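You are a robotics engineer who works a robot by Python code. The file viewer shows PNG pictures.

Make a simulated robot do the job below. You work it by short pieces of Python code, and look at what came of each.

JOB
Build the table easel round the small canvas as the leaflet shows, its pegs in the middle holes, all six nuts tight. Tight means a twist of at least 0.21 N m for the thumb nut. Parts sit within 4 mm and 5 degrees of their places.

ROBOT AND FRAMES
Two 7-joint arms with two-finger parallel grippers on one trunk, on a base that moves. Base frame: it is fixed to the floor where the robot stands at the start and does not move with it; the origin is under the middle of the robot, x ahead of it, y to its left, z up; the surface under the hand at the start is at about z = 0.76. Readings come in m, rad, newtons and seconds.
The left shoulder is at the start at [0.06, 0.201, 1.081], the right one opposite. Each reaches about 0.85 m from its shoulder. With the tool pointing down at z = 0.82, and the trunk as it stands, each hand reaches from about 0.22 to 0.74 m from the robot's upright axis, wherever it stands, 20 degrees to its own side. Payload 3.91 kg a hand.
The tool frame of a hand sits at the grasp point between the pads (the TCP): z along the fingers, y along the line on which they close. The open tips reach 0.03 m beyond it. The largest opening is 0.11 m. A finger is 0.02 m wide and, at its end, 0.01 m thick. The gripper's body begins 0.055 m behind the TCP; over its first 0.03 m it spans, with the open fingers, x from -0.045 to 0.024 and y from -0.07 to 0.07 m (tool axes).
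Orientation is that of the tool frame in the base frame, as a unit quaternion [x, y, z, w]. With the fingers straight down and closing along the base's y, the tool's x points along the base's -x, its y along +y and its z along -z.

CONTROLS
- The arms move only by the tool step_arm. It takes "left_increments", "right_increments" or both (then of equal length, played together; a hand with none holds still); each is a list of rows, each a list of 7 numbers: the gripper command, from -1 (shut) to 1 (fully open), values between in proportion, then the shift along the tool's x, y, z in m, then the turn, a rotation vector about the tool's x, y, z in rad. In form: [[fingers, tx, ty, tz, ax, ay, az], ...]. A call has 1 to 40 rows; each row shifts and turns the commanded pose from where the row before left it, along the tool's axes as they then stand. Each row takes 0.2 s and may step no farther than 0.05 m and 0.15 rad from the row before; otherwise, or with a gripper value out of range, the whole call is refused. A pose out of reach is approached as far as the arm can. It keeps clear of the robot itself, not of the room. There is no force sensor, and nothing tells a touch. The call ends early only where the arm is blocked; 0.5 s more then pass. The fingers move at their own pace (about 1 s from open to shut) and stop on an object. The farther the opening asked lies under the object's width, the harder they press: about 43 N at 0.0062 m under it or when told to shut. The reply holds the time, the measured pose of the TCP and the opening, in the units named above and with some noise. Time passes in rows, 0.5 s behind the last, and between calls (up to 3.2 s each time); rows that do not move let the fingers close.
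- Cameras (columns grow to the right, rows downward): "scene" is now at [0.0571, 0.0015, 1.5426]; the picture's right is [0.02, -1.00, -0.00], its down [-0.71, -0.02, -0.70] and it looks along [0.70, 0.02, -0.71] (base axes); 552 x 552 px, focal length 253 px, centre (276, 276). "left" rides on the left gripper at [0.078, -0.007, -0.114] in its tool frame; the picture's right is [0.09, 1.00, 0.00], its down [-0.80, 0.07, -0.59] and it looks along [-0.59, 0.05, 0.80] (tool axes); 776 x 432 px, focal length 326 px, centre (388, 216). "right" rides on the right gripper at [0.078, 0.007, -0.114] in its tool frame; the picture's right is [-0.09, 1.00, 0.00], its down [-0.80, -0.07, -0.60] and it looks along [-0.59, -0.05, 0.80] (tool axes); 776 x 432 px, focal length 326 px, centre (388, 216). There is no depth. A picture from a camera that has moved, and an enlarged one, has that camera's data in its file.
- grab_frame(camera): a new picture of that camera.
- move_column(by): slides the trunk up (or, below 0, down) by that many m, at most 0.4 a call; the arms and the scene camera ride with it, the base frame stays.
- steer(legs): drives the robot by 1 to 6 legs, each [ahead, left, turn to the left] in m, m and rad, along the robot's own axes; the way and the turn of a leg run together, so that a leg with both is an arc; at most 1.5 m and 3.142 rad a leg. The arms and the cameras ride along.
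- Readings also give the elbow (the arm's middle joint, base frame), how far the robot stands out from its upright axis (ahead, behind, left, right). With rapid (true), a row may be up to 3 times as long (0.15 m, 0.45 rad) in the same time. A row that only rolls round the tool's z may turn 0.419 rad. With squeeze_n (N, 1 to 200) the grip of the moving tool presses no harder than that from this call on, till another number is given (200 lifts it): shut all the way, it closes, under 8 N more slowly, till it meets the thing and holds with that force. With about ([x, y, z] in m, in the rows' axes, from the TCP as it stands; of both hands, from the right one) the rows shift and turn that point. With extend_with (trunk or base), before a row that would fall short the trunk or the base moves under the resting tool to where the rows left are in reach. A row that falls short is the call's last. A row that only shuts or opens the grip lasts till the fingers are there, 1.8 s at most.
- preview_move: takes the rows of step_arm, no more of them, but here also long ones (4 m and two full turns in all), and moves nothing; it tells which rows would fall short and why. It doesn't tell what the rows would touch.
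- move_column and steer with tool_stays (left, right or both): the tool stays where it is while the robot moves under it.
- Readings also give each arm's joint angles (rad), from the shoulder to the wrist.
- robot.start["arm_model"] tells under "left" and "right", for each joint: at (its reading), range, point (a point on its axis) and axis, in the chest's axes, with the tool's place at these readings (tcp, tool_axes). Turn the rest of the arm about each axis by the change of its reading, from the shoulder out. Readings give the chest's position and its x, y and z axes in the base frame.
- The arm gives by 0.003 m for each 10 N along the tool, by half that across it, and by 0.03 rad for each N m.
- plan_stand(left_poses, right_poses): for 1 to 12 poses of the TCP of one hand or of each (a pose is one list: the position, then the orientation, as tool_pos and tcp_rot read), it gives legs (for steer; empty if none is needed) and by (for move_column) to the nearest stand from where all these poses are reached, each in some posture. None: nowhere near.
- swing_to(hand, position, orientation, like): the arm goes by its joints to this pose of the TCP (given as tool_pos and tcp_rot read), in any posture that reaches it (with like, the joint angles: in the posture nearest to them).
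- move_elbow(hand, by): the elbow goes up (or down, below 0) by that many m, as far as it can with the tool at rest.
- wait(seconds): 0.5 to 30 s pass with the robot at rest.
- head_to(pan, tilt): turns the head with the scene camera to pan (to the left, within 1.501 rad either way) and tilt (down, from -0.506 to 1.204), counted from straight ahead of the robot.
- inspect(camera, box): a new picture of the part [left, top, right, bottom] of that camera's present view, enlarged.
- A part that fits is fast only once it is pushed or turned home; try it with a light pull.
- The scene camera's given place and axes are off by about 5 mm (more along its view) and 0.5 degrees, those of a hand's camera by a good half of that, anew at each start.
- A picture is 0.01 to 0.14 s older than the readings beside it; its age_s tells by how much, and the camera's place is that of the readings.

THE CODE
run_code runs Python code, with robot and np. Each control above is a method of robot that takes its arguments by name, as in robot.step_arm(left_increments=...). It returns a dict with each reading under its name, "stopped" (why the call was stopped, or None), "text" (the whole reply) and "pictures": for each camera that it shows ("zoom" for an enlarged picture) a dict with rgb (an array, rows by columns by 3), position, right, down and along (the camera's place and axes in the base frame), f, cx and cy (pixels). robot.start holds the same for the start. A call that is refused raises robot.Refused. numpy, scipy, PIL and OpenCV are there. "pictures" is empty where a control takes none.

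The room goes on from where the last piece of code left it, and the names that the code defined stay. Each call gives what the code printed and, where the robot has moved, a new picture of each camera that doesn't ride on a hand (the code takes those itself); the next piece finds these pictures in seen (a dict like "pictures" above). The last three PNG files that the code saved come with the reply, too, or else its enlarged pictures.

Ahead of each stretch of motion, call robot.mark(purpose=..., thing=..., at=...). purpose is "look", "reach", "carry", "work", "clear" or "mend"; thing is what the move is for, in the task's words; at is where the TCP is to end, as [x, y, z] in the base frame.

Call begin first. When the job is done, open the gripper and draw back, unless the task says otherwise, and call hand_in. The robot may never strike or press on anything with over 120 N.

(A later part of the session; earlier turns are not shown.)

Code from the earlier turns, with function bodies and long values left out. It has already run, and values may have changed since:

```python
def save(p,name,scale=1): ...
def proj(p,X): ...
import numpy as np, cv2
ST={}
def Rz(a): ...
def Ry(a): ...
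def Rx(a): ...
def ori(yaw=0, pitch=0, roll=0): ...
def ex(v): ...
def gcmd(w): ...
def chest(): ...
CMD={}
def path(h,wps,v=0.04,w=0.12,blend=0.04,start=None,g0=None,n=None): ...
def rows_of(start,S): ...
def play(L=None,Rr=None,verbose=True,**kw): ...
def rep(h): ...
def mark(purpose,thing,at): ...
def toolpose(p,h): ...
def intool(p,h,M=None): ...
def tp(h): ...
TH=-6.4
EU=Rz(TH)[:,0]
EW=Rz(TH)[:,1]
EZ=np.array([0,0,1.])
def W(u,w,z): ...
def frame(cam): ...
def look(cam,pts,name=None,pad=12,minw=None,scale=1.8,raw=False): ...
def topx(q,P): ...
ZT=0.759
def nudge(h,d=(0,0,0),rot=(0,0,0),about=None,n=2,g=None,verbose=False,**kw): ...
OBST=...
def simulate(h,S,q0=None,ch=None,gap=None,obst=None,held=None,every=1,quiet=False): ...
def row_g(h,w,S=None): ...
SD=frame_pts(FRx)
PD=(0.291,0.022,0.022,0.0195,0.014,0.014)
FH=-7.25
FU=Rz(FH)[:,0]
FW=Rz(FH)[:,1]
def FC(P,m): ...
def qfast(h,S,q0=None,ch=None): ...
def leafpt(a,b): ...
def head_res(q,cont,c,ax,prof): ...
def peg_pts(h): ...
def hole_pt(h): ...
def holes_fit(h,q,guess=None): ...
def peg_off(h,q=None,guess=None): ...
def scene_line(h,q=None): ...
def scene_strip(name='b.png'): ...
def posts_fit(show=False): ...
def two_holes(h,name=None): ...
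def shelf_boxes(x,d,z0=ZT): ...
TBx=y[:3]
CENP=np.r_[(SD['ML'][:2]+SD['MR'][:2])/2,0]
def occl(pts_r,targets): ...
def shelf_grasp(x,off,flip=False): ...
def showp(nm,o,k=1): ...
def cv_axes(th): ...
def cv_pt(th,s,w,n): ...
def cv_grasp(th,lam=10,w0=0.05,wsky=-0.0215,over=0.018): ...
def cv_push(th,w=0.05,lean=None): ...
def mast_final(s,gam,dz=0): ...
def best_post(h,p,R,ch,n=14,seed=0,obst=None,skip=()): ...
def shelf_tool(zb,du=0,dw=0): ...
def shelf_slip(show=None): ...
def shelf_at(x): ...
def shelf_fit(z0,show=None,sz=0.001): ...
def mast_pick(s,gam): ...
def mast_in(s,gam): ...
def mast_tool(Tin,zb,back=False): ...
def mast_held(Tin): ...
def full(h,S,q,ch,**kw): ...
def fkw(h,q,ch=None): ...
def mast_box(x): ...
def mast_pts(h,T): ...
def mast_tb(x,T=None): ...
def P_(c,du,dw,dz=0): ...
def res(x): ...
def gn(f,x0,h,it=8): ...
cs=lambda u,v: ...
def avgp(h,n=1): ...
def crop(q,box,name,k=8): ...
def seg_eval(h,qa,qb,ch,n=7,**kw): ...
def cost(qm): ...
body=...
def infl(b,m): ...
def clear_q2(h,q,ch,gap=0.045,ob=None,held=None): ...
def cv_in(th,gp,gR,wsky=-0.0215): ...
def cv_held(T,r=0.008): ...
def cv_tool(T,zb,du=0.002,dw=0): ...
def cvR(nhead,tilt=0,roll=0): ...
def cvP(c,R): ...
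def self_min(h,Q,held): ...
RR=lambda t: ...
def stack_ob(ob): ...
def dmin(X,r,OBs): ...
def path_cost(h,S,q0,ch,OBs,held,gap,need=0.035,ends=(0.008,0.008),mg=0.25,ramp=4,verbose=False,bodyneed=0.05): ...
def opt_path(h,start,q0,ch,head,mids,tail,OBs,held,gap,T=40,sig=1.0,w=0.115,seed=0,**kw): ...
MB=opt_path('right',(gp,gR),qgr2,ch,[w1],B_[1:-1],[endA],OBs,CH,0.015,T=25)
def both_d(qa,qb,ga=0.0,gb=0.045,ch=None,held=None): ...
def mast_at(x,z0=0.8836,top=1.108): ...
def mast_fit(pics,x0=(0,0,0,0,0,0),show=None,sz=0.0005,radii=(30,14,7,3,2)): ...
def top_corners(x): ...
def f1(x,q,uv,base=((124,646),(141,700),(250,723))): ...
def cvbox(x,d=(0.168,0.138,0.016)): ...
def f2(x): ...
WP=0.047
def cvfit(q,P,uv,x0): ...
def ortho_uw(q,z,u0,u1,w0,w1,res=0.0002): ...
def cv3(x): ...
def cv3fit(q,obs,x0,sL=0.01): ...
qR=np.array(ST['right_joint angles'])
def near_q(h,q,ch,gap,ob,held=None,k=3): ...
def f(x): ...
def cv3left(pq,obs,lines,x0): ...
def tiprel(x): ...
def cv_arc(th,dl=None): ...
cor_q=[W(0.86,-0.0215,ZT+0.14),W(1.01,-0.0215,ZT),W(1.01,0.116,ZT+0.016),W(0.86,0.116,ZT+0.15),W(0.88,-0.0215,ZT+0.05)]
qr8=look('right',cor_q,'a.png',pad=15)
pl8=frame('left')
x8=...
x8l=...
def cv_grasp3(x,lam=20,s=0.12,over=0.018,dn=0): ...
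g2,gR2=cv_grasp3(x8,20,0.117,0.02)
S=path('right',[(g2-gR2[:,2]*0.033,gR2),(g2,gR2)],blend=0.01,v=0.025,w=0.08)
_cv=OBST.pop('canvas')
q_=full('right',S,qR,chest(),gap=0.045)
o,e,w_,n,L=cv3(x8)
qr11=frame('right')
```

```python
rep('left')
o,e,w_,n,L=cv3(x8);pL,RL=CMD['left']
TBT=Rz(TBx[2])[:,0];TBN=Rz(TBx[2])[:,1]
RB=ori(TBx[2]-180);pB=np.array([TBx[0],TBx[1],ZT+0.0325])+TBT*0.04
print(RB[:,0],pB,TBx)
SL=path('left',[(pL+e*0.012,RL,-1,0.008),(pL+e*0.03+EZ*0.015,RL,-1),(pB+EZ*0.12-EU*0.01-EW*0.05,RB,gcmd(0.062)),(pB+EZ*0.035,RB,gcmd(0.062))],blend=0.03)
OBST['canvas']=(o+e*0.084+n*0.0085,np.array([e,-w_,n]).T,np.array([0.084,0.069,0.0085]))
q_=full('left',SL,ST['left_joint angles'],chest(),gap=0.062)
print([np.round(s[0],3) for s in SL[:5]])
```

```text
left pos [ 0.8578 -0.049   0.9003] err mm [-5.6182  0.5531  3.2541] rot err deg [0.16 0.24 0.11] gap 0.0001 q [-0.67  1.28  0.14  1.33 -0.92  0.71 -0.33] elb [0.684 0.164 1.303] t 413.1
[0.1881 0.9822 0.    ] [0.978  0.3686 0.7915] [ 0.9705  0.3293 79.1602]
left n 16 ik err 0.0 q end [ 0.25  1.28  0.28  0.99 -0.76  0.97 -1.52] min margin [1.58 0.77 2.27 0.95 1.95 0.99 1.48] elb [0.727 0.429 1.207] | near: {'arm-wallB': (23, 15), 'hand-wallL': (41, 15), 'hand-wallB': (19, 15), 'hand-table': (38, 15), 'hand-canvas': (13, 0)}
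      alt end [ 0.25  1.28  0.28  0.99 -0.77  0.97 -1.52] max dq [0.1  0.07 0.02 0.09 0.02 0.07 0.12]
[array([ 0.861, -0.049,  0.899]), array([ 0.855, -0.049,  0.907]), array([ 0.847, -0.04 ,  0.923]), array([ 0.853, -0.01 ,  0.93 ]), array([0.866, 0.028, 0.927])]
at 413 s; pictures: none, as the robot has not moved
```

```python
SL=path('left',[(pL+e*0.014,RL,-1,0.008),(pL+e*0.03+EZ*0.03,RL,-1),(pB+EZ*0.14-EU*0.01-EW*0.05,RB,gcmd(0.062)),(pB+EZ*0.035,RB,gcmd(0.062))],blend=0.03)
mark('reach','top bar',pB)
r=play(SL,None);rep('right')
TBc=np.array([TBx[0],TBx[1],ZT+0.0125])
qb1=look('left',[TBc+TBT*0.11+TBN*0.03,TBc-TBT*0.02-TBN*0.03,TBc+TBT*0.11-TBN*0.03],'a.png',pad=15)
qr12=frame('right');save(qr12,'b.png',1.6)
qsc=look('scene',[W(0.86,-0.08,ZT+0.14),W(1.01,-0.0215,ZT),W(1.01,0.116,ZT+0.016),W(0.86,0.116,ZT+0.15)],'c.png',pad=4)
```

```text
left pos [0.9774 0.3685 0.8277] err mm [-0.6485 -0.0852  1.2   ] rot err deg [-0.02 -0.16 -0.19] gap 0.0616 q [ 0.23  1.25  0.24  1.03 -0.73  0.95 -1.52] elb [0.729 0.43  1.214] t 417.3
right pos [ 0.8999 -0.1342  0.846 ] err mm [-1.973  -1.3486  2.782 ] rot err deg [ 0.4  -0.14  0.42] gap 0.0158 q [ 0.37  1.33 -0.57  1.36  1.57  1.6  -0.58] elb [ 0.762 -0.217  1.177] t 417.3
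at 417 s; pictures: scene, a.png, b.png, c.png
```

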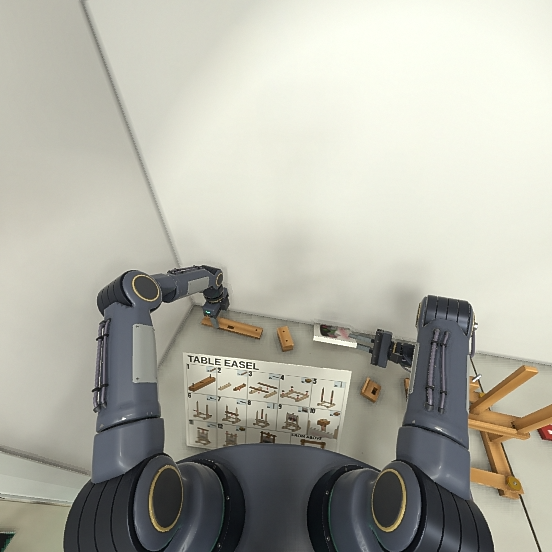

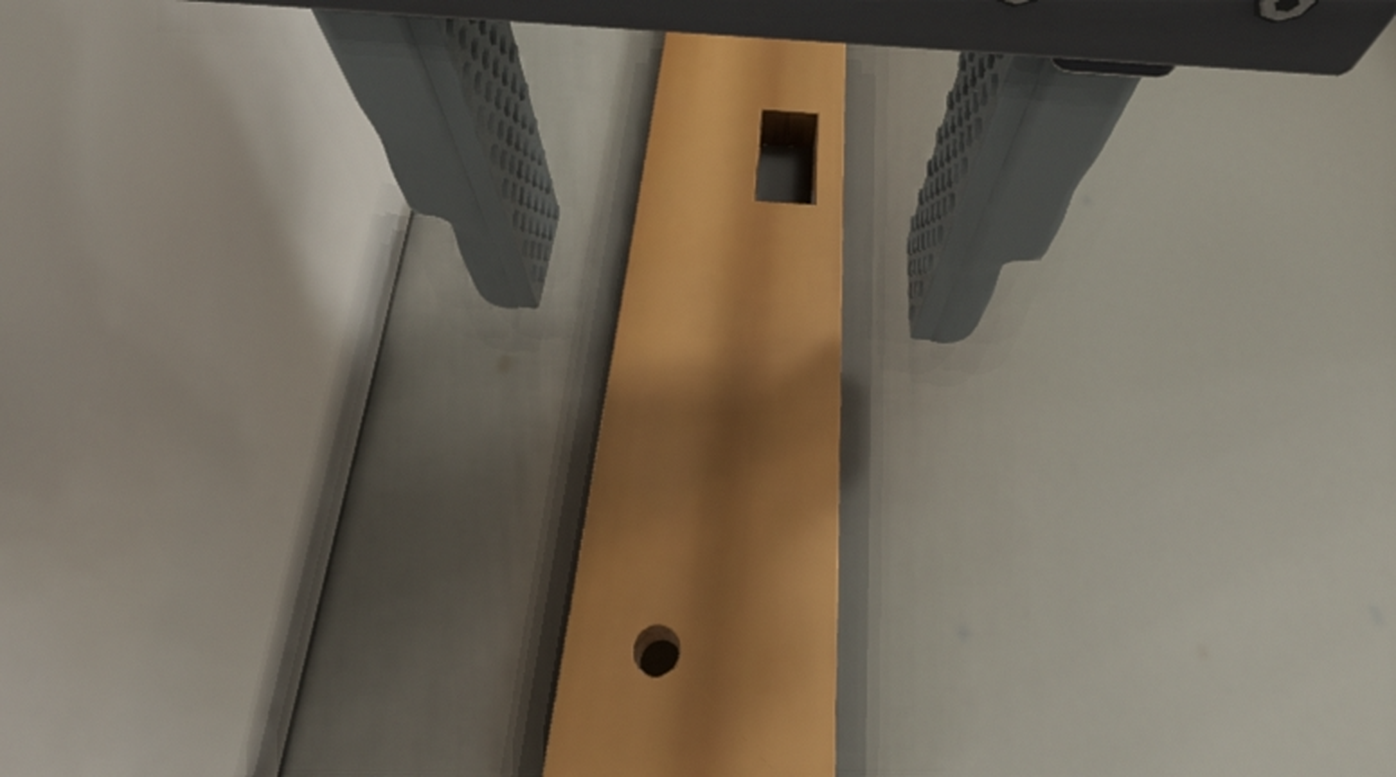

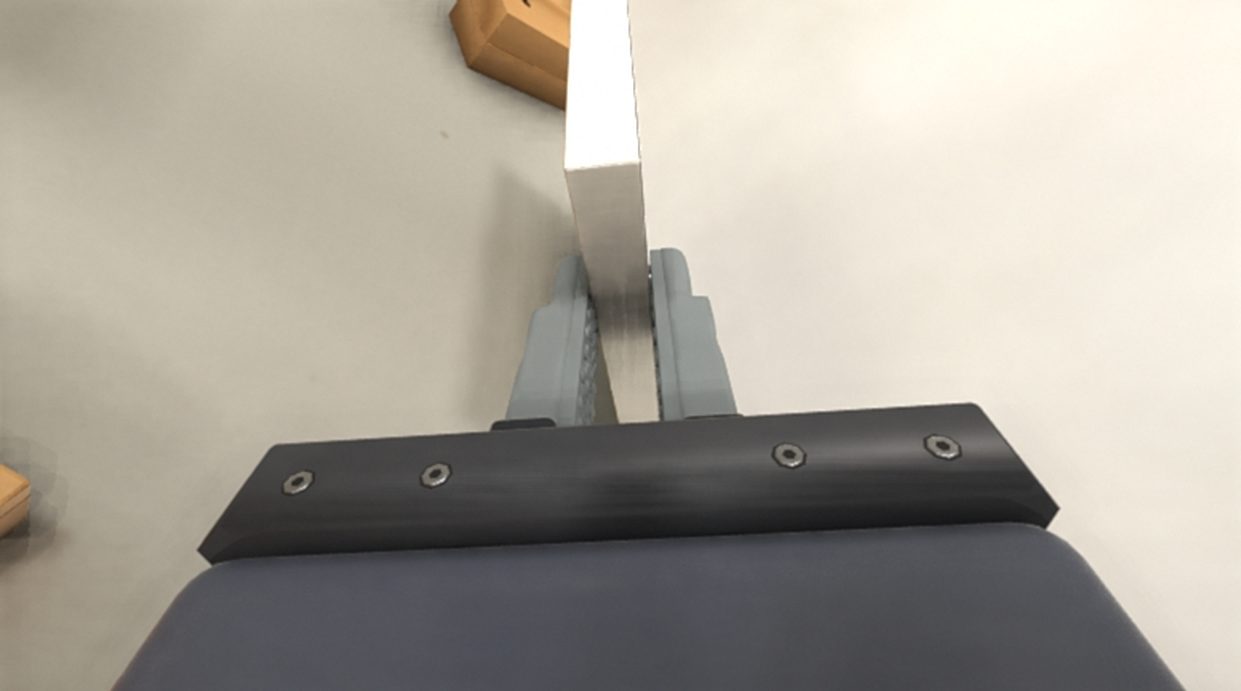

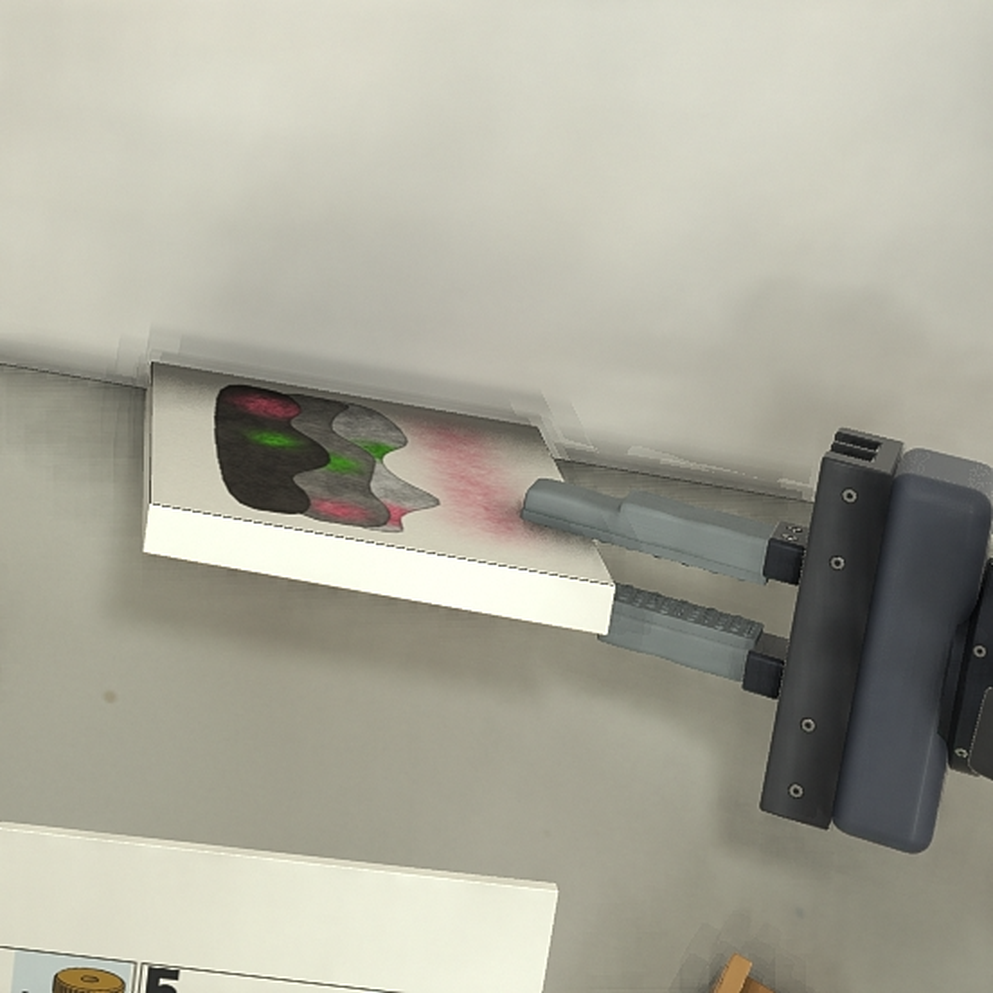

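```python
def barT(x): R=Rz(x[3]);return np.array(x[:3]),R
def lineres(q,A_,B_,uv):
    A_=np.ravel(topx(q,A_));B_=np.ravel(topx(q,B_));d=(B_-A_)/np.linalg.norm(B_-A_);e_=np.array(uv)-A_;return e_[0]*d[1]-e_[1]*d[0]
def f(x):
    c,R=barT(x);sy,sw,sl,hy,wd=x[4:9];r=[]
    for (a,b),uv in(((-1,-1),(762,110)),((-1,1),(819,114)),((1,1),(816,205)),((1,-1),(755,201))): r+=list(np.ravel(topx(qb1,c+R@[a*sl/2,sy+b*sw/2,0]))-uv)
    r+=list(np.ravel(topx(qb1,c+R@[0.1,hy,0]))-(657,651))
    for sg,uvs in((-1,[(666,35),(544,770)]),(1,[(846,45),(835,770)])):
        for uv in uvs: r.append(lineres(qb1,c+R@[-0.02,sg*wd/2,0],c+R@[0.11,sg*wd/2,0],uv))
    return np.array(r)
xb=gn(f,[TBx[0],TBx[1],ZT+0.0125,TBx[2],0.009,0.0137,0.0244,-0.0073,0.044],[1e-3]*3+[0.3]+[1e-3]*5);print(xb.round(4),f(xb).round(1))
# canvas carry
ch=chest();qR=np.array(ST['right_joint angles']);pR,RR_=CMD['right'];a,A=tp('right')
Rc=np.array([e,-w_,n]).T
if np.linalg.det(Rc)<0: Rc[:,0]*=-1
CIN=(A.T@(o+e*0.0815+n*0.0085-a),A.T@Rc);print(CIN)
CH=cv_held(CIN);fc=cv_tool(CIN,0.8836);endA=(fc[0]-FU*0.035+EZ*0.025,fc[1])
w1=(pR+e*0.025+EZ*0.015,RR_)
OBs=stack_ob([v for k,v in OBST.items() if k in('leaflet','prop','wallB','table','postL','postR','mast','shelf2','pegML','holder','clamp','nutRL','fr1','fr2')])
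MB2=opt_path('right',w1,qfast('right',path('right',[w1]),qR,ch)[0][-1],ch,[],MB,[endA],OBs,CH,0.015,T=40,sig=0.8,ends=(0.02,0.008),need=0.04)
```

```text
[ 0.9705  0.3247  0.7722 79.1058  0.0095  0.0131  0.0249 -0.007   0.0439] [ 0.1  0.1  0.1 -0.1 -0.1  0.1 -0.1 -0.2  0.   0.  -0.1 -0.   0.1  0. ]
(array([-0.0127,  0.0006,  0.089 ]), array([[ 0.9428, -0.3332, -0.0001],
       [-0.    , -0.0004,  1.    ],
       [-0.3332, -0.9428, -0.0004]]))
evals 277 cost 23.6 -> 22.0
n 28 clear [19 26 35 44 52 55 57 49 39 48 66 78 70 56 46 40 38 40 40 40 48 62 59 45 32 24 10  5] body 127.0 margin 0.25 q end [-1.05 -0.63 -1.71  1.59 -0.6   1.41 -2.02]
at 417 s; pictures: none, as the robot has not moved
```

```python
TBx=np.array([xb[0],xb[1],xb[3]]);TBT=Rz(TBx[2])[:,0];TBN=Rz(TBx[2])[:,1]
RB=ori(TBx[2]-180);pB=np.array([TBx[0],TBx[1],0.7917])+TBT*0.04
mark('carry','canvas',fc[0])
SR=[(pR+e*0.003,RR_,-1),(pR+e*0.004,RR_,-1)]+path('right',[w1],start=(pR+e*0.004,RR_),n=3,blend=0)
SL=path('left',[(pB,RB,gcmd(0.062))],n=5,blend=0)
r=play(SL,SR,squeeze_n=24)
a,A=tp('right')
def cv_box(T,h='right'):
    a,A=tp(h);return a+A@T[0],A@T[1]
c_,R_=cv_box(CIN)
qsc=look('scene',[c_+R_@[sx*0.084,sy*0.069,0] for sx in(-1,1) for sy in(-1,1)],'a.png',pad=4)
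qr12=frame('right');save(qr12,'b.png',1.6)
qb2=look('left',[TBc+TBT*0.11+TBN*0.03,TBc-TBT*0.02-TBN*0.03,TBc+TBT*0.11-TBN*0.03],'c.png',pad=15)
```

```text
left pos [0.9788 0.3648 0.793 ] err mm [0.7403 0.8607 1.3   ] rot err deg [-0.02 -0.16 -0.14] gap 0.0616 q [ 0.25  1.34  0.26  0.98 -0.78  0.92 -1.51] elb [0.738 0.426 1.187] t 418.8
right pos [ 0.8824 -0.1314  0.8745] err mm [-0.6079 -0.6305  0.0102] rot err deg [-0.28  0.27  0.03] gap 0.0146 q [ 0.34  1.23 -0.58  1.51  1.55  1.6  -0.62] elb [ 0.756 -0.216  1.215] t 418.8
at 419 s; pictures: scene, a.png, b.png, c.png
```

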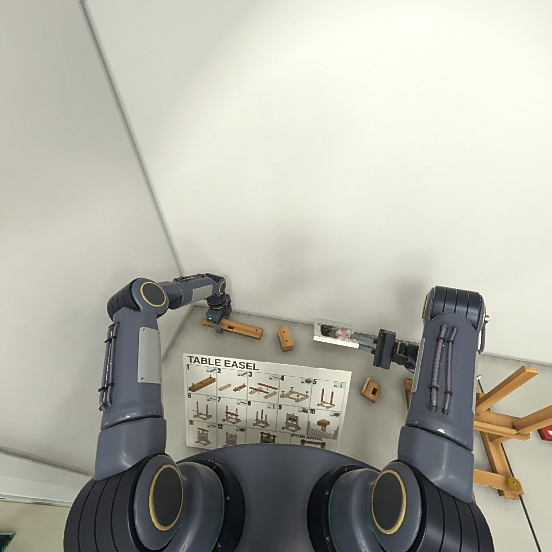

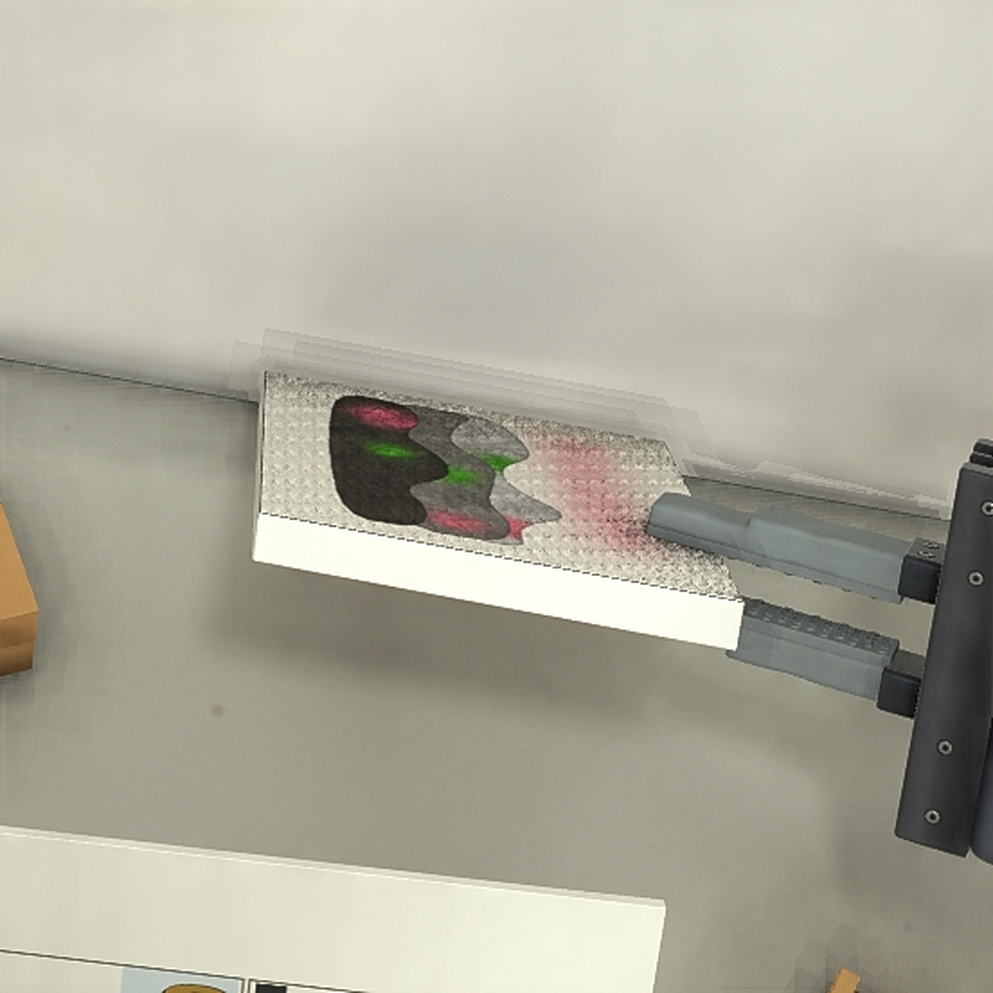

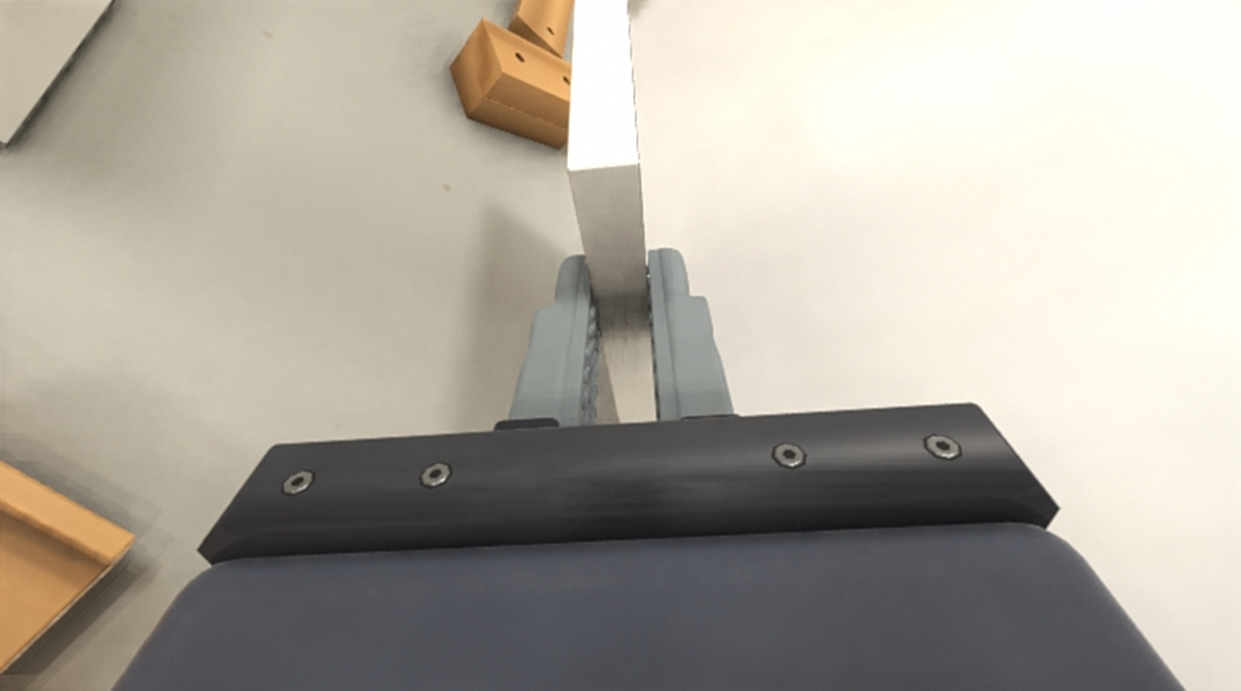

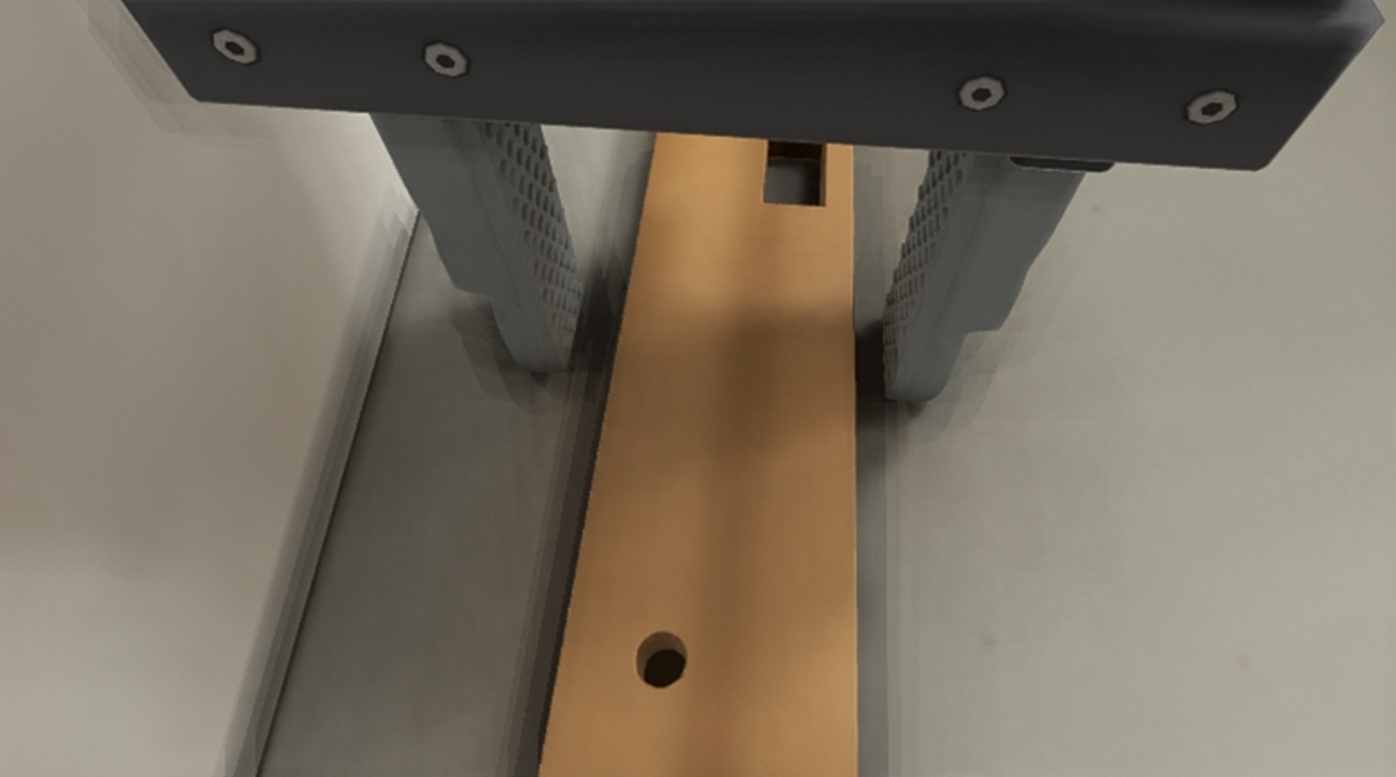

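```python
a,A=tp('right')
def cinx(x): return CIN[0]+np.array([x[0],x[1],x[2]]),ex(np.radians([x[3],x[4],x[5]]))@CIN[1]
print(np.sign((A@CIN[1][:,0])@e))
sx=np.sign((A@CIN[1][:,0])@e);t12=intool(qr12,'right')
def f(x):
    T=cinx(x);P=lambda s,b,h:T[0]+T[1]@[sx*s*0.084,-b*0.0693,h*0.0083];r=[]
    for k,uv in(((-1,1,1),(265,373)),((1,1,1),(259,513)),((1,1,-1),(253,560)),((1,-1,1),(744,601)),((1,-1,-1),(738,649)),((-1,-1,1),(666,440))): r+=list(np.ravel(topx(qsc,a+A@P(*k)+x[6:9]))-uv)
    for k,uv in(((1,-1,-1),(568,170)),((1,-1,1),(638,164))): r+=list((np.ravel(proj(t12,P(*k)))*1.6-uv)/1.5)
    return np.r_[r,x[6:9]/0.002,x[1]/0.0005,x[3]/0.3,x[5]/0.3]
x=gn(f,np.zeros(9),[1e-3]*3+[0.3]*3+[1e-3]*3);print((x*([1000]*3+[1]*3+[1000]*3)).round(2),f(x).round(1))
CIN2=cinx(x)
fc=cv_tool(CIN2,0.8836);endA=(fc[0]-FU*0.035+EZ*0.025,fc[1]);CH=cv_held(CIN2)
S=path('right',MB2+[endA],w=0.115);ch=chest();qR=np.array(ST['right_joint angles'])
_cv=OBST.pop('canvas')
q_=full('right',S,qR,ch,gap=0.015,held=CH,obst=body)
pv=robot.preview_move(right_increments=rows_of(CMD['right'],S));print(pv['text'][:1200])
Sf=path('right',[(fc[0]+EZ*0.02,fc[1]),fc],start=endA);q2_=simulate('right',Sf,q_,ch,gap=0.015,held=CH)
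```

```text
1.0
[ 2.63 -1.42  1.77  0.32  0.15  0.15 -3.12 -2.49  3.25] [ 1.1 -2.   2.1 -3.2 -0.2  4.3  0.6 -3.7 -2.8  4.  -0.8  0.2 -2.   0.2  3.7 -0.4 -1.6 -1.2  1.6 -2.8  1.1  0.5]
right n 28 ik err 0.0 q end [-1.03 -0.65 -1.67  1.6  -0.62  1.43 -2.  ] min margin [1.22 0.82 0.9  0.87 1.33 0.26 1.  ] elb [ 0.362 -0.361  1.337] | near: {'arm-postL': (32, 0), 'arm-chest': (5, 0), 'arm-head': (42, 0), 'hand-postR': (8, 27), 'hand-mast': (30, 27), 'held-leaflet': (37, 8), 'held-wallB': (21, 0), 'held-table': (34, 0), 'held-postR': (18, 27), 'held-postL': (18, 27), 'held-shelf2': (15, 27), 'held-mast': (39, 27)}
      alt end [-1.04 -0.62 -1.71  1.6  -0.59  1.41 -2.03] max dq [0.15 0.1  0.11 0.06 0.12 0.08 0.14]
every row is in reach
right n 4 ik err 0.0 q end [-1.2  -0.71 -1.77  1.54 -0.68  1.41 -1.94] min margin [1.05 0.75 0.8  1.07 2.18 0.57 1.02] elb [ 0.388 -0.384  1.313] | near: {'hand-postR': (0, 3), 'hand-mast': (12, 3), 'held-postR': (5, 3), 'held-postL': (5, 2), 'held-pegML': (22, 3), 'held-pegMR': (22, 3), 'held-shelf2': (-10, 3), 'held-mast': (2, 3)}
at 419 s; pictures: scene
```

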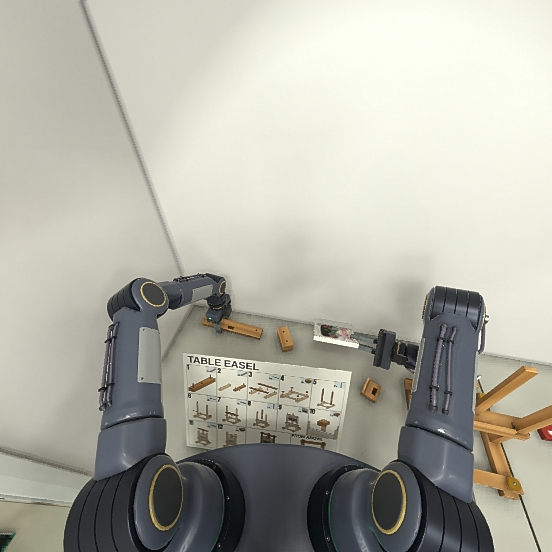

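```python
for m,k in(('ML','postL'),('MR','postR')):
    OBST[k]=(np.r_[SD[m][:2],0.92625],Rz(FH),np.array([0.011,0.011,0.14625]));OBST['stud'+m]=(np.r_[SD[m][:2],1.087],Rz(FH),np.array([0.003,0.003,0.0145]))
pB2=pB-TBT*0.007-EZ*0.001-TBN*0.000
SL=path('left',[(pB2,RB,gcmd(0.062))],n=2,blend=0)+[(pB2,RB,gcmd(0.062))]+[(pB2,RB,-1)]*(len(S)-3)
r=play(SL,S)
c_,R_=cv_box(CIN2)
qsc=look('scene',[c_+R_@[sx*0.11,sy*0.075,0] for sx in(-1,1) for sy in(-1,1)]+[CENP+[0,0,1.11]],'a.png',pad=4)
qr13=frame('right');save(qr13,'b.png',1.6)
```

```text
left pos [0.9761 0.3563 0.7919] err mm [-0.6367 -0.7654  1.2   ] rot err deg [ 0.07 -0.09  0.02] gap 0.0432 q [ 0.24  1.34  0.25  0.98 -0.78  0.91 -1.5 ] elb [0.737 0.422 1.187] t 425.5
right pos [ 0.6344 -0.4316  1.0599] err mm [-0.8964  0.5367  0.2319] rot err deg [ 0.19 -0.07 -0.21] gap 0.0146 q [-1.02 -0.64 -1.67  1.6  -0.61  1.43 -2.  ] elb [ 0.362 -0.358  1.342] t 425.5
at 425 s; pictures: scene, a.png, b.png
```

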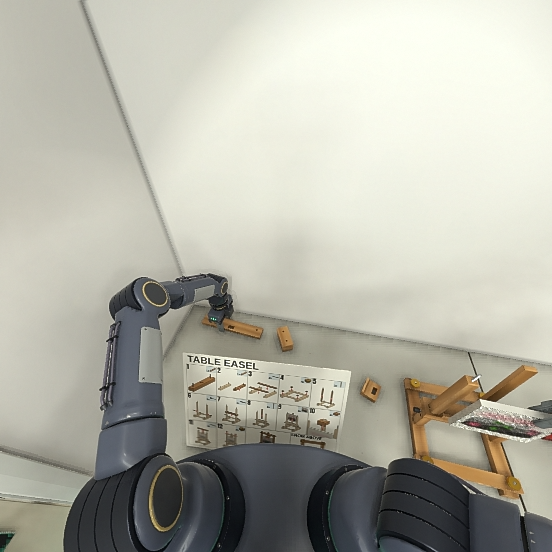

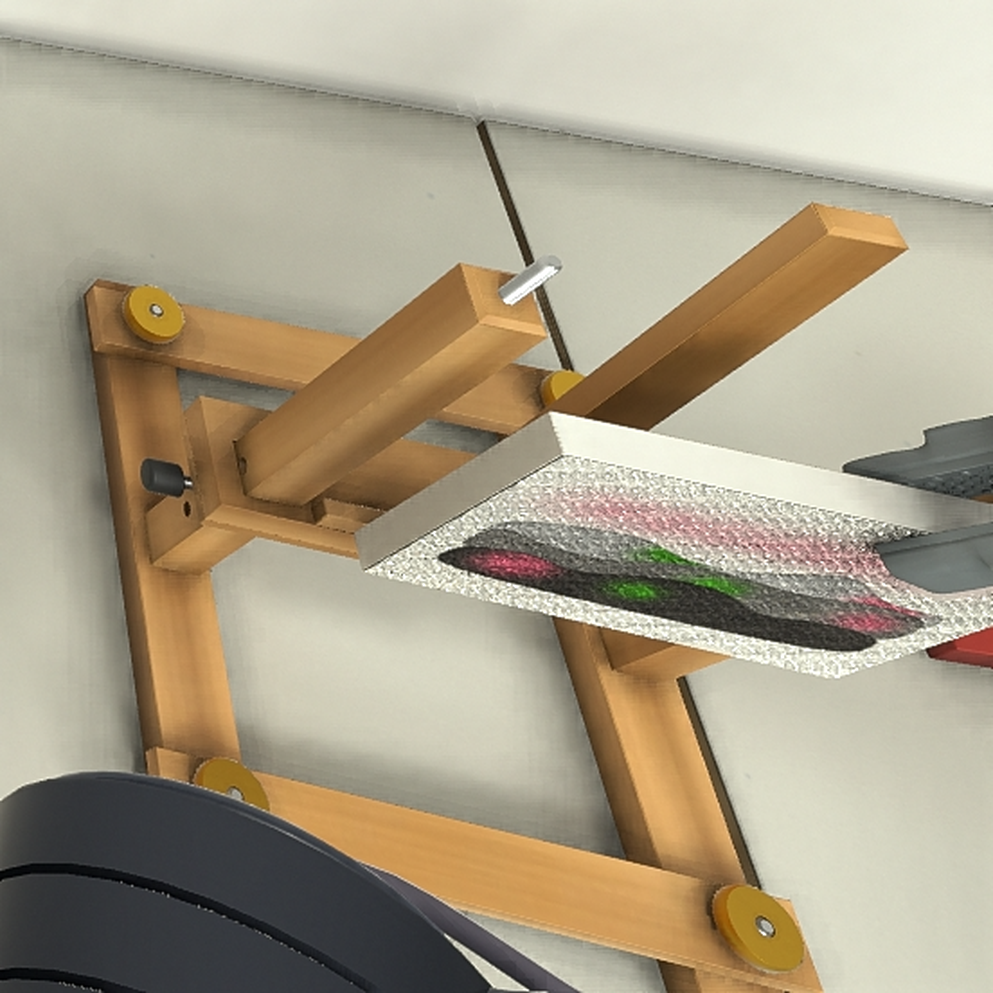

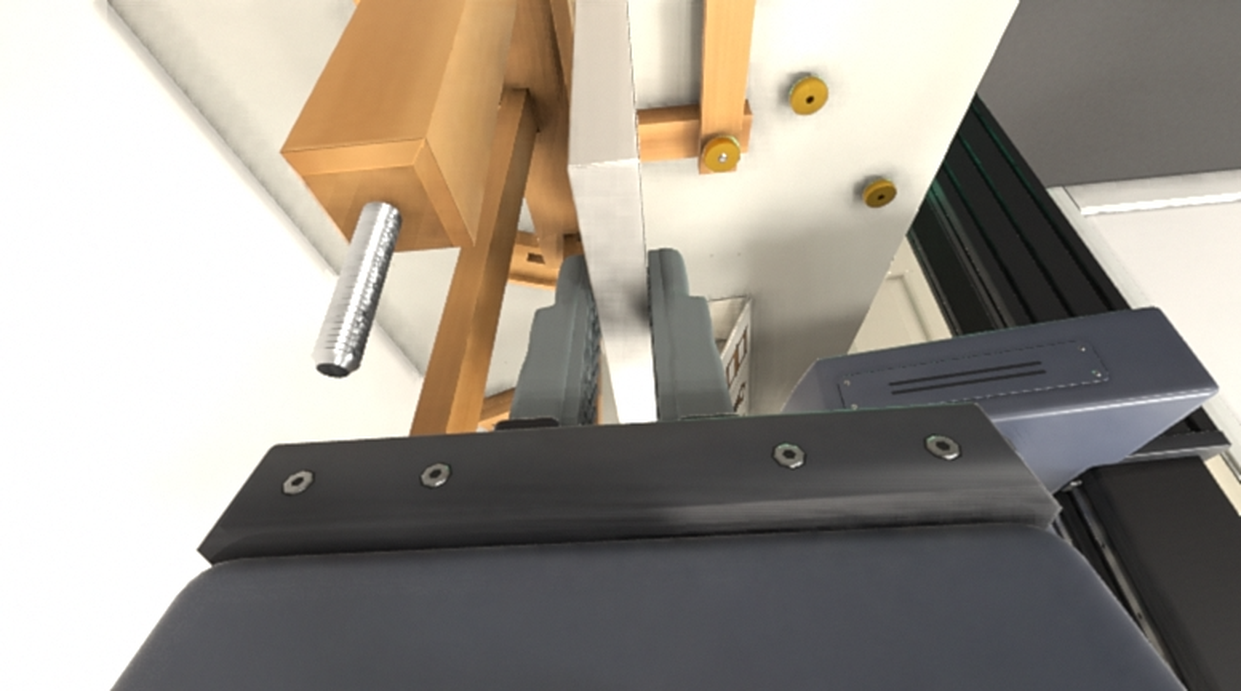

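```python
def EP(u,w,z): return CENP+FU*u+FW*w+EZ*z
print(FC(CENP+[0,0,0.78],'ML'),FC(CENP+[0,0,0.78],'MR'),PD)
HW=0.1003
def cvE(x):
    R=Rz(FH+x[5])@Ry(x[3])@Rx(x[4]);return lambda a,b,h:EP(x[0],x[1],x[2])+R@[a*0.0081,b*0.084,h*0.1386]
qr13c=qr13
def f(x):
    P=cvE(x);so=x[6:9];ro=x[9:12];r=[]
    for k,uv in(((1,1,1),(552,410)),((-1,1,1),(565,456)),((1,1,0),(355,535)),((-1,1,0),(361,571)),((-1,-1,0),(838,680))): r+=list(np.ravel(topx(qsc,P(*k)+so))-uv)
    r.append(lineres(qsc,P(1,1,1)+so,P(1,-1,1)+so,(993,503)))
    for k,uv in(((1,1,1.0705),(461,263)),((-1,1,1.0705),(477,319)),((-1,-1,1.0705),(547,336)),((-1,1,0.8836),(245,495)),((-1,-1,0.8836),(306,507)),((1,1,0.8836),(238,441))): r+=list(np.ravel(topx(qsc,EP(k[0]*0.011,HW+k[1]*0.011,k[2])+so))-uv)
    for k,uv in(((1,-1),(281,152)),((-1,-1),(426,139)),((-1,1),(475,247))): r+=list((np.ravel(proj(qr13,EP(k[0]*0.011,-HW+k[1]*0.011,1.0705)+ro))*1.6-uv)/2)
    r+=list((np.ravel(proj(qr13,EP(0,-HW,1.1015)+ro))*1.6-(335,369))/4)
    for k,uv in(((1,-1,1),(568,170)),((-1,-1,1),(638,164))): r+=list((np.ravel(proj(qr13,P(*k)+ro))*1.6-uv)/3)
    return np.r_[r,so/0.002,ro/0.005,x[3]/0.3,x[5]/0.3]
x=gn(f,[-0.033,0,0.9086,0,0,0]+[0]*6,[1e-3]*3+[0.3]*3+[1e-3]*6);print((x*([1000]*3+[1]*3+[1000]*6)).round(2),f(x).round(1),(gn.sd*([1000]*3+[1]*3+[1000]*6)).round(2))
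XC=x
```

```text
[   0.06 -100.34    0.  ] [ -0.06 100.34   0.  ] (0.291, 0.022, 0.022, 0.0195, 0.014, 0.014)
[-34.69  -1.81 909.09   0.16   0.06  -0.22   0.67  -0.49   0.95   0.84   2.32   2.83] [-2.3 -1.   0.7  1.9  0.8 -4.5  4.8  2.9 -3.2  1.3 -0.7  0.1 -2.   3.1  3.2  2.9  0.2  0.4 -1.  -6.  -0.9 -2.8  0.  -0.3  0.4  0.1 -0.  -0.5 -0.4  0.2 -0.9
 -0.8  0.6  1.7  0.4  0.3 -0.2  0.5  0.2  0.5  0.6  0.5 -0.7] [0.32 0.37 0.44 0.12 0.1  0.1  0.42 0.64 0.97 0.4  0.4  0.59]
at 425 s; pictures: none, as the robot has not moved
```

```python
pR,RR_=CMD['right'];Rn=ex(np.radians(-0.16)*FW+np.radians(0.22)*EZ)@RR_
cen=EP(XC[0],XC[1],XC[2]+0.069);pn=cen+(Rn@RR_.T)@(pR-cen)
t1=pn+FW*0.0018+FU*(0.0015-XC[0])
Sf=path('right',[(pn+FW*0.0018+FU*0.010,Rn),(t1-EZ*0.004,Rn),(t1-EZ*(XC[2]-0.8836-0.002),Rn)],blend=0.008,n=8)
q_=simulate('right',Sf,ST['right_joint angles'],chest(),gap=0.015)
r=play(None,Sf)
qsc=look('scene',[EP(0,0.11,0.88),EP(0,-0.11,0.88),EP(0,0.11,1.08),EP(0,0,1.11)],'a.png',pad=4)
qr13=frame('right');save(qr13,'b.png',1.6)
```

```text
right n 8 ik err 0.0 q end [-1.21 -0.7  -1.77  1.54 -0.67  1.41 -1.94] min margin [1.04 0.77 0.79 1.06 2.19 0.57 1.01] elb [ 0.389 -0.383  1.315] | near: {'hand-postR': (13, 7), 'hand-mast': (10, 7), 'hand-studMR': (8, 7)}
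right pos [ 0.6717 -0.4358  1.0361] err mm [ 0.3605 -0.8977 -0.0861] rot err deg [ 0.28  0.1  -0.01] gap 0.0146 q [-1.2  -0.7  -1.76  1.54 -0.67  1.41 -1.94] elb [ 0.384 -0.384  1.314] t 427.3
at 427 s; pictures: scene, a.png, b.png
```

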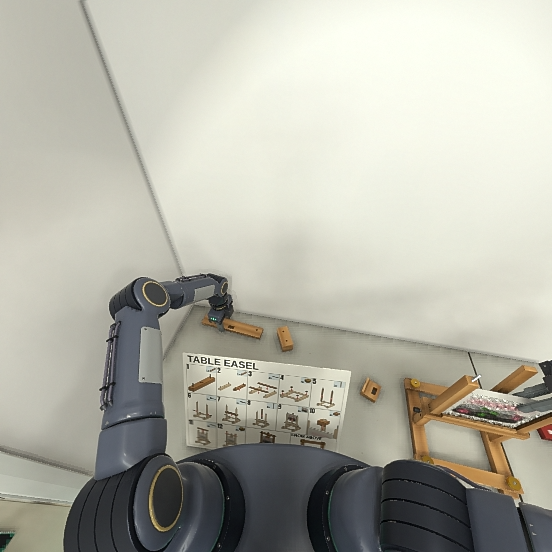

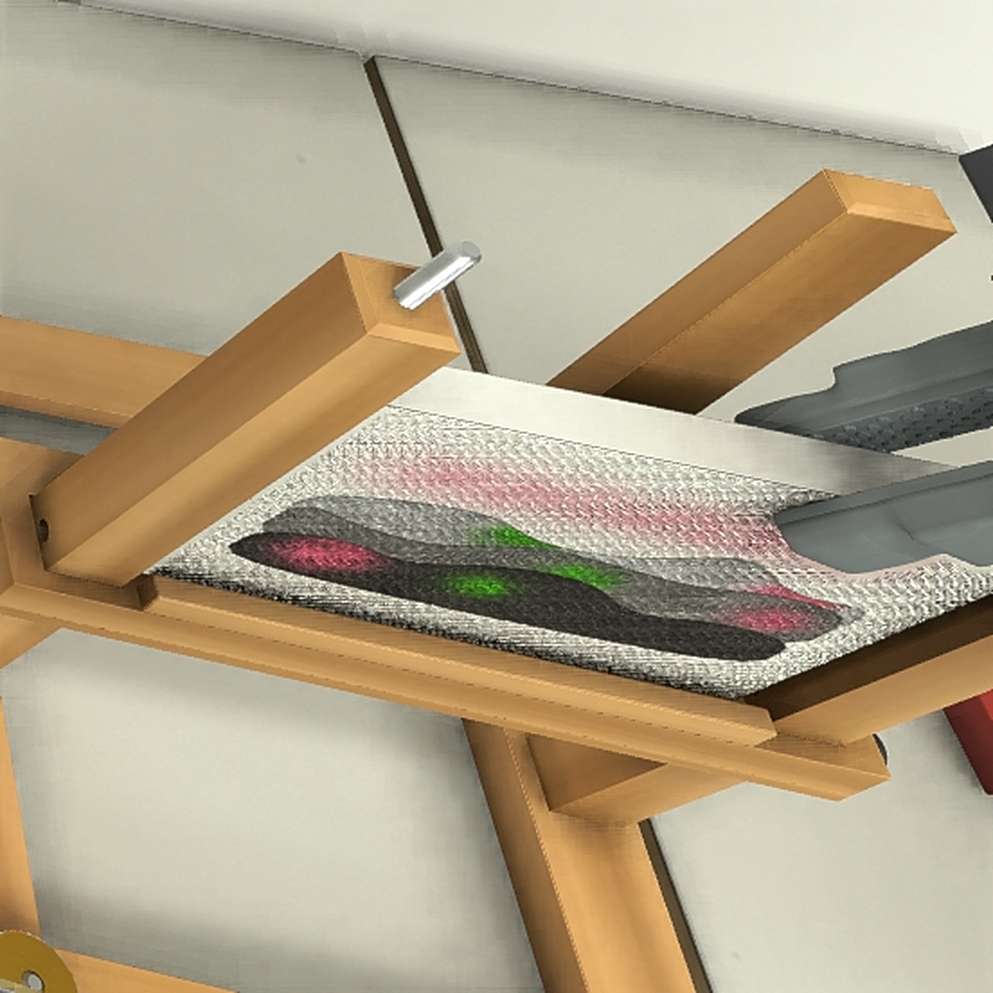

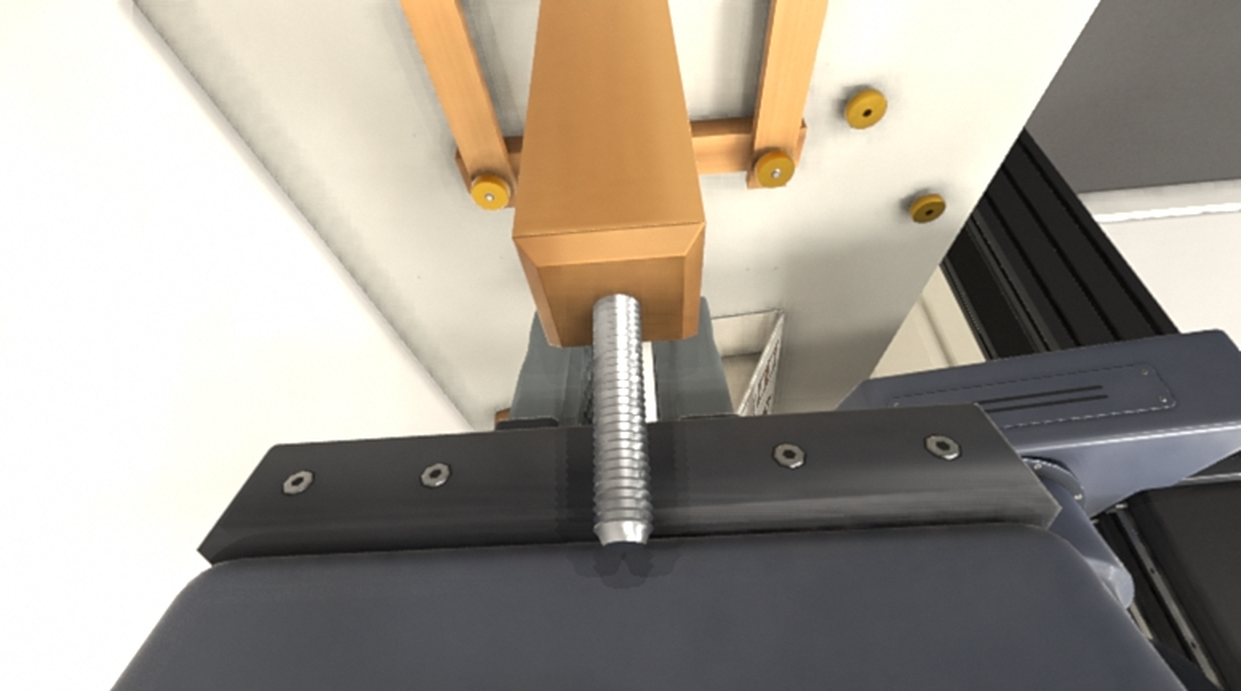

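```python
def f(x):
    P=cvE(x);so=x[6:9];ro=x[9:12];r=[]
    for A_,B_,uvs in(((1,1,1),(1,-1,1),[(445,367),(950,466)]),((-1,1,1),(-1,-1,1),[(388,405),(835,493)]),((-1,-1,0),(-1,-1,1),[(743,697),(993,590)])):
        for uv in uvs: r.append(lineres(qsc,P(*A_)+so,P(*B_)+so,uv))
    for k,uv in(((1,1,1.0705),(341,252)),((-1,1,1.0705),(364,335)),((-1,-1,1.0705),(459,354)),((-1,1,0.8836),(46,567)),((-1,-1,0.8836),(124,586)),((1,1,0.8836),(34,497))): r+=list(np.ravel(topx(qsc,EP(k[0]*0.011,HW+k[1]*0.011,k[2])+so))-uv)
    for k,uv in(((1,-1),(512,237)),((-1,-1),(706,221))): r+=list((np.ravel(proj(qr13,EP(k[0]*0.011,-HW+k[1]*0.011,1.0705)+ro))*1.6-uv)/2)
    for k,uv in(((1,1),(551,346)),((-1,1),(684,339))): r+=list((np.ravel(proj(qr13,EP(k[0]*0.009,-HW+k[1]*0.009,1.0725)+ro))*1.6-uv)/4)
    a,A=toolpose(qr13,'right');r+=list((P(0,-1,1)+ro-a-A@CCOR)/0.0002)
    return np.r_[r,so/0.002,ro/0.005,x[3]/0.15,x[5]/0.15,(x[4]-0.2)/0.15]
a,A=toolpose(qr13c,'right');CCOR=A.T@(cvE(XC)(0,-1,1)+XC[9:12]-a);print(CCOR)
x=gn(f,[0.0015,0,0.8856,0,0,0]+[0]*6,[1e-3]*3+[0.3]*3+[1e-3]*6);print((x*([1000]*3+[1]*3+[1000]*6)).round(2),f(x).round(1),(gn.sd*([1000]*3+[1]*3+[1000]*6)).round(2))
```

```text
[ 0.0435  0.0003 -0.0052]
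[  1.99   0.01 885.55   0.26   0.07   0.04   2.52  -3.32  -4.15   1.52   2.8    0.69] [-4.4 -1.9  1.9  5.4 -1.1  0.7 -0.8 -0.6  2.  -0.3  1.9 -0.2  0.5  1.6 -3.  -1.  -1.3 -0.7  0.8 -0.2 -0.8  0.2  2.2 -0.2  0.  -0.6  0.7 -0.3  0.4  1.3 -1.7
 -2.1  0.3  0.6  0.1  1.7  0.3 -0.9] [0.33 0.46 0.39 0.12 0.13 0.1  0.4  0.63 0.95 0.15 0.32 0.33]
at 427 s; pictures: none, as the robot has not moved
```

```python
zb=tp('right')[0][2]
nudge('right',-EZ*0.003-FU*0.0003,n=2);rep('right');print('down',(zb-tp('right')[0][2])*1000)
qsd=look('scene',[EP(0,0.11,0.88),EP(0,-0.11,0.88),EP(0,0.11,1.08),EP(0,0,1.11)],'a.png',pad=4)
qr14=frame('right');save(qr14,'b.png',1.6)
```

```text
right pos [ 0.6712 -0.4354  1.0356] err mm [ 0.1581 -0.5356  2.4139] rot err deg [ 0.05  0.19 -0.  ] gap 0.0146 q [-1.2  -0.7  -1.77  1.54 -0.67  1.41 -1.94] elb [ 0.384 -0.384  1.314] t 428.0
down -0.803209521580639
at 428 s; pictures: scene, a.png, b.png
```

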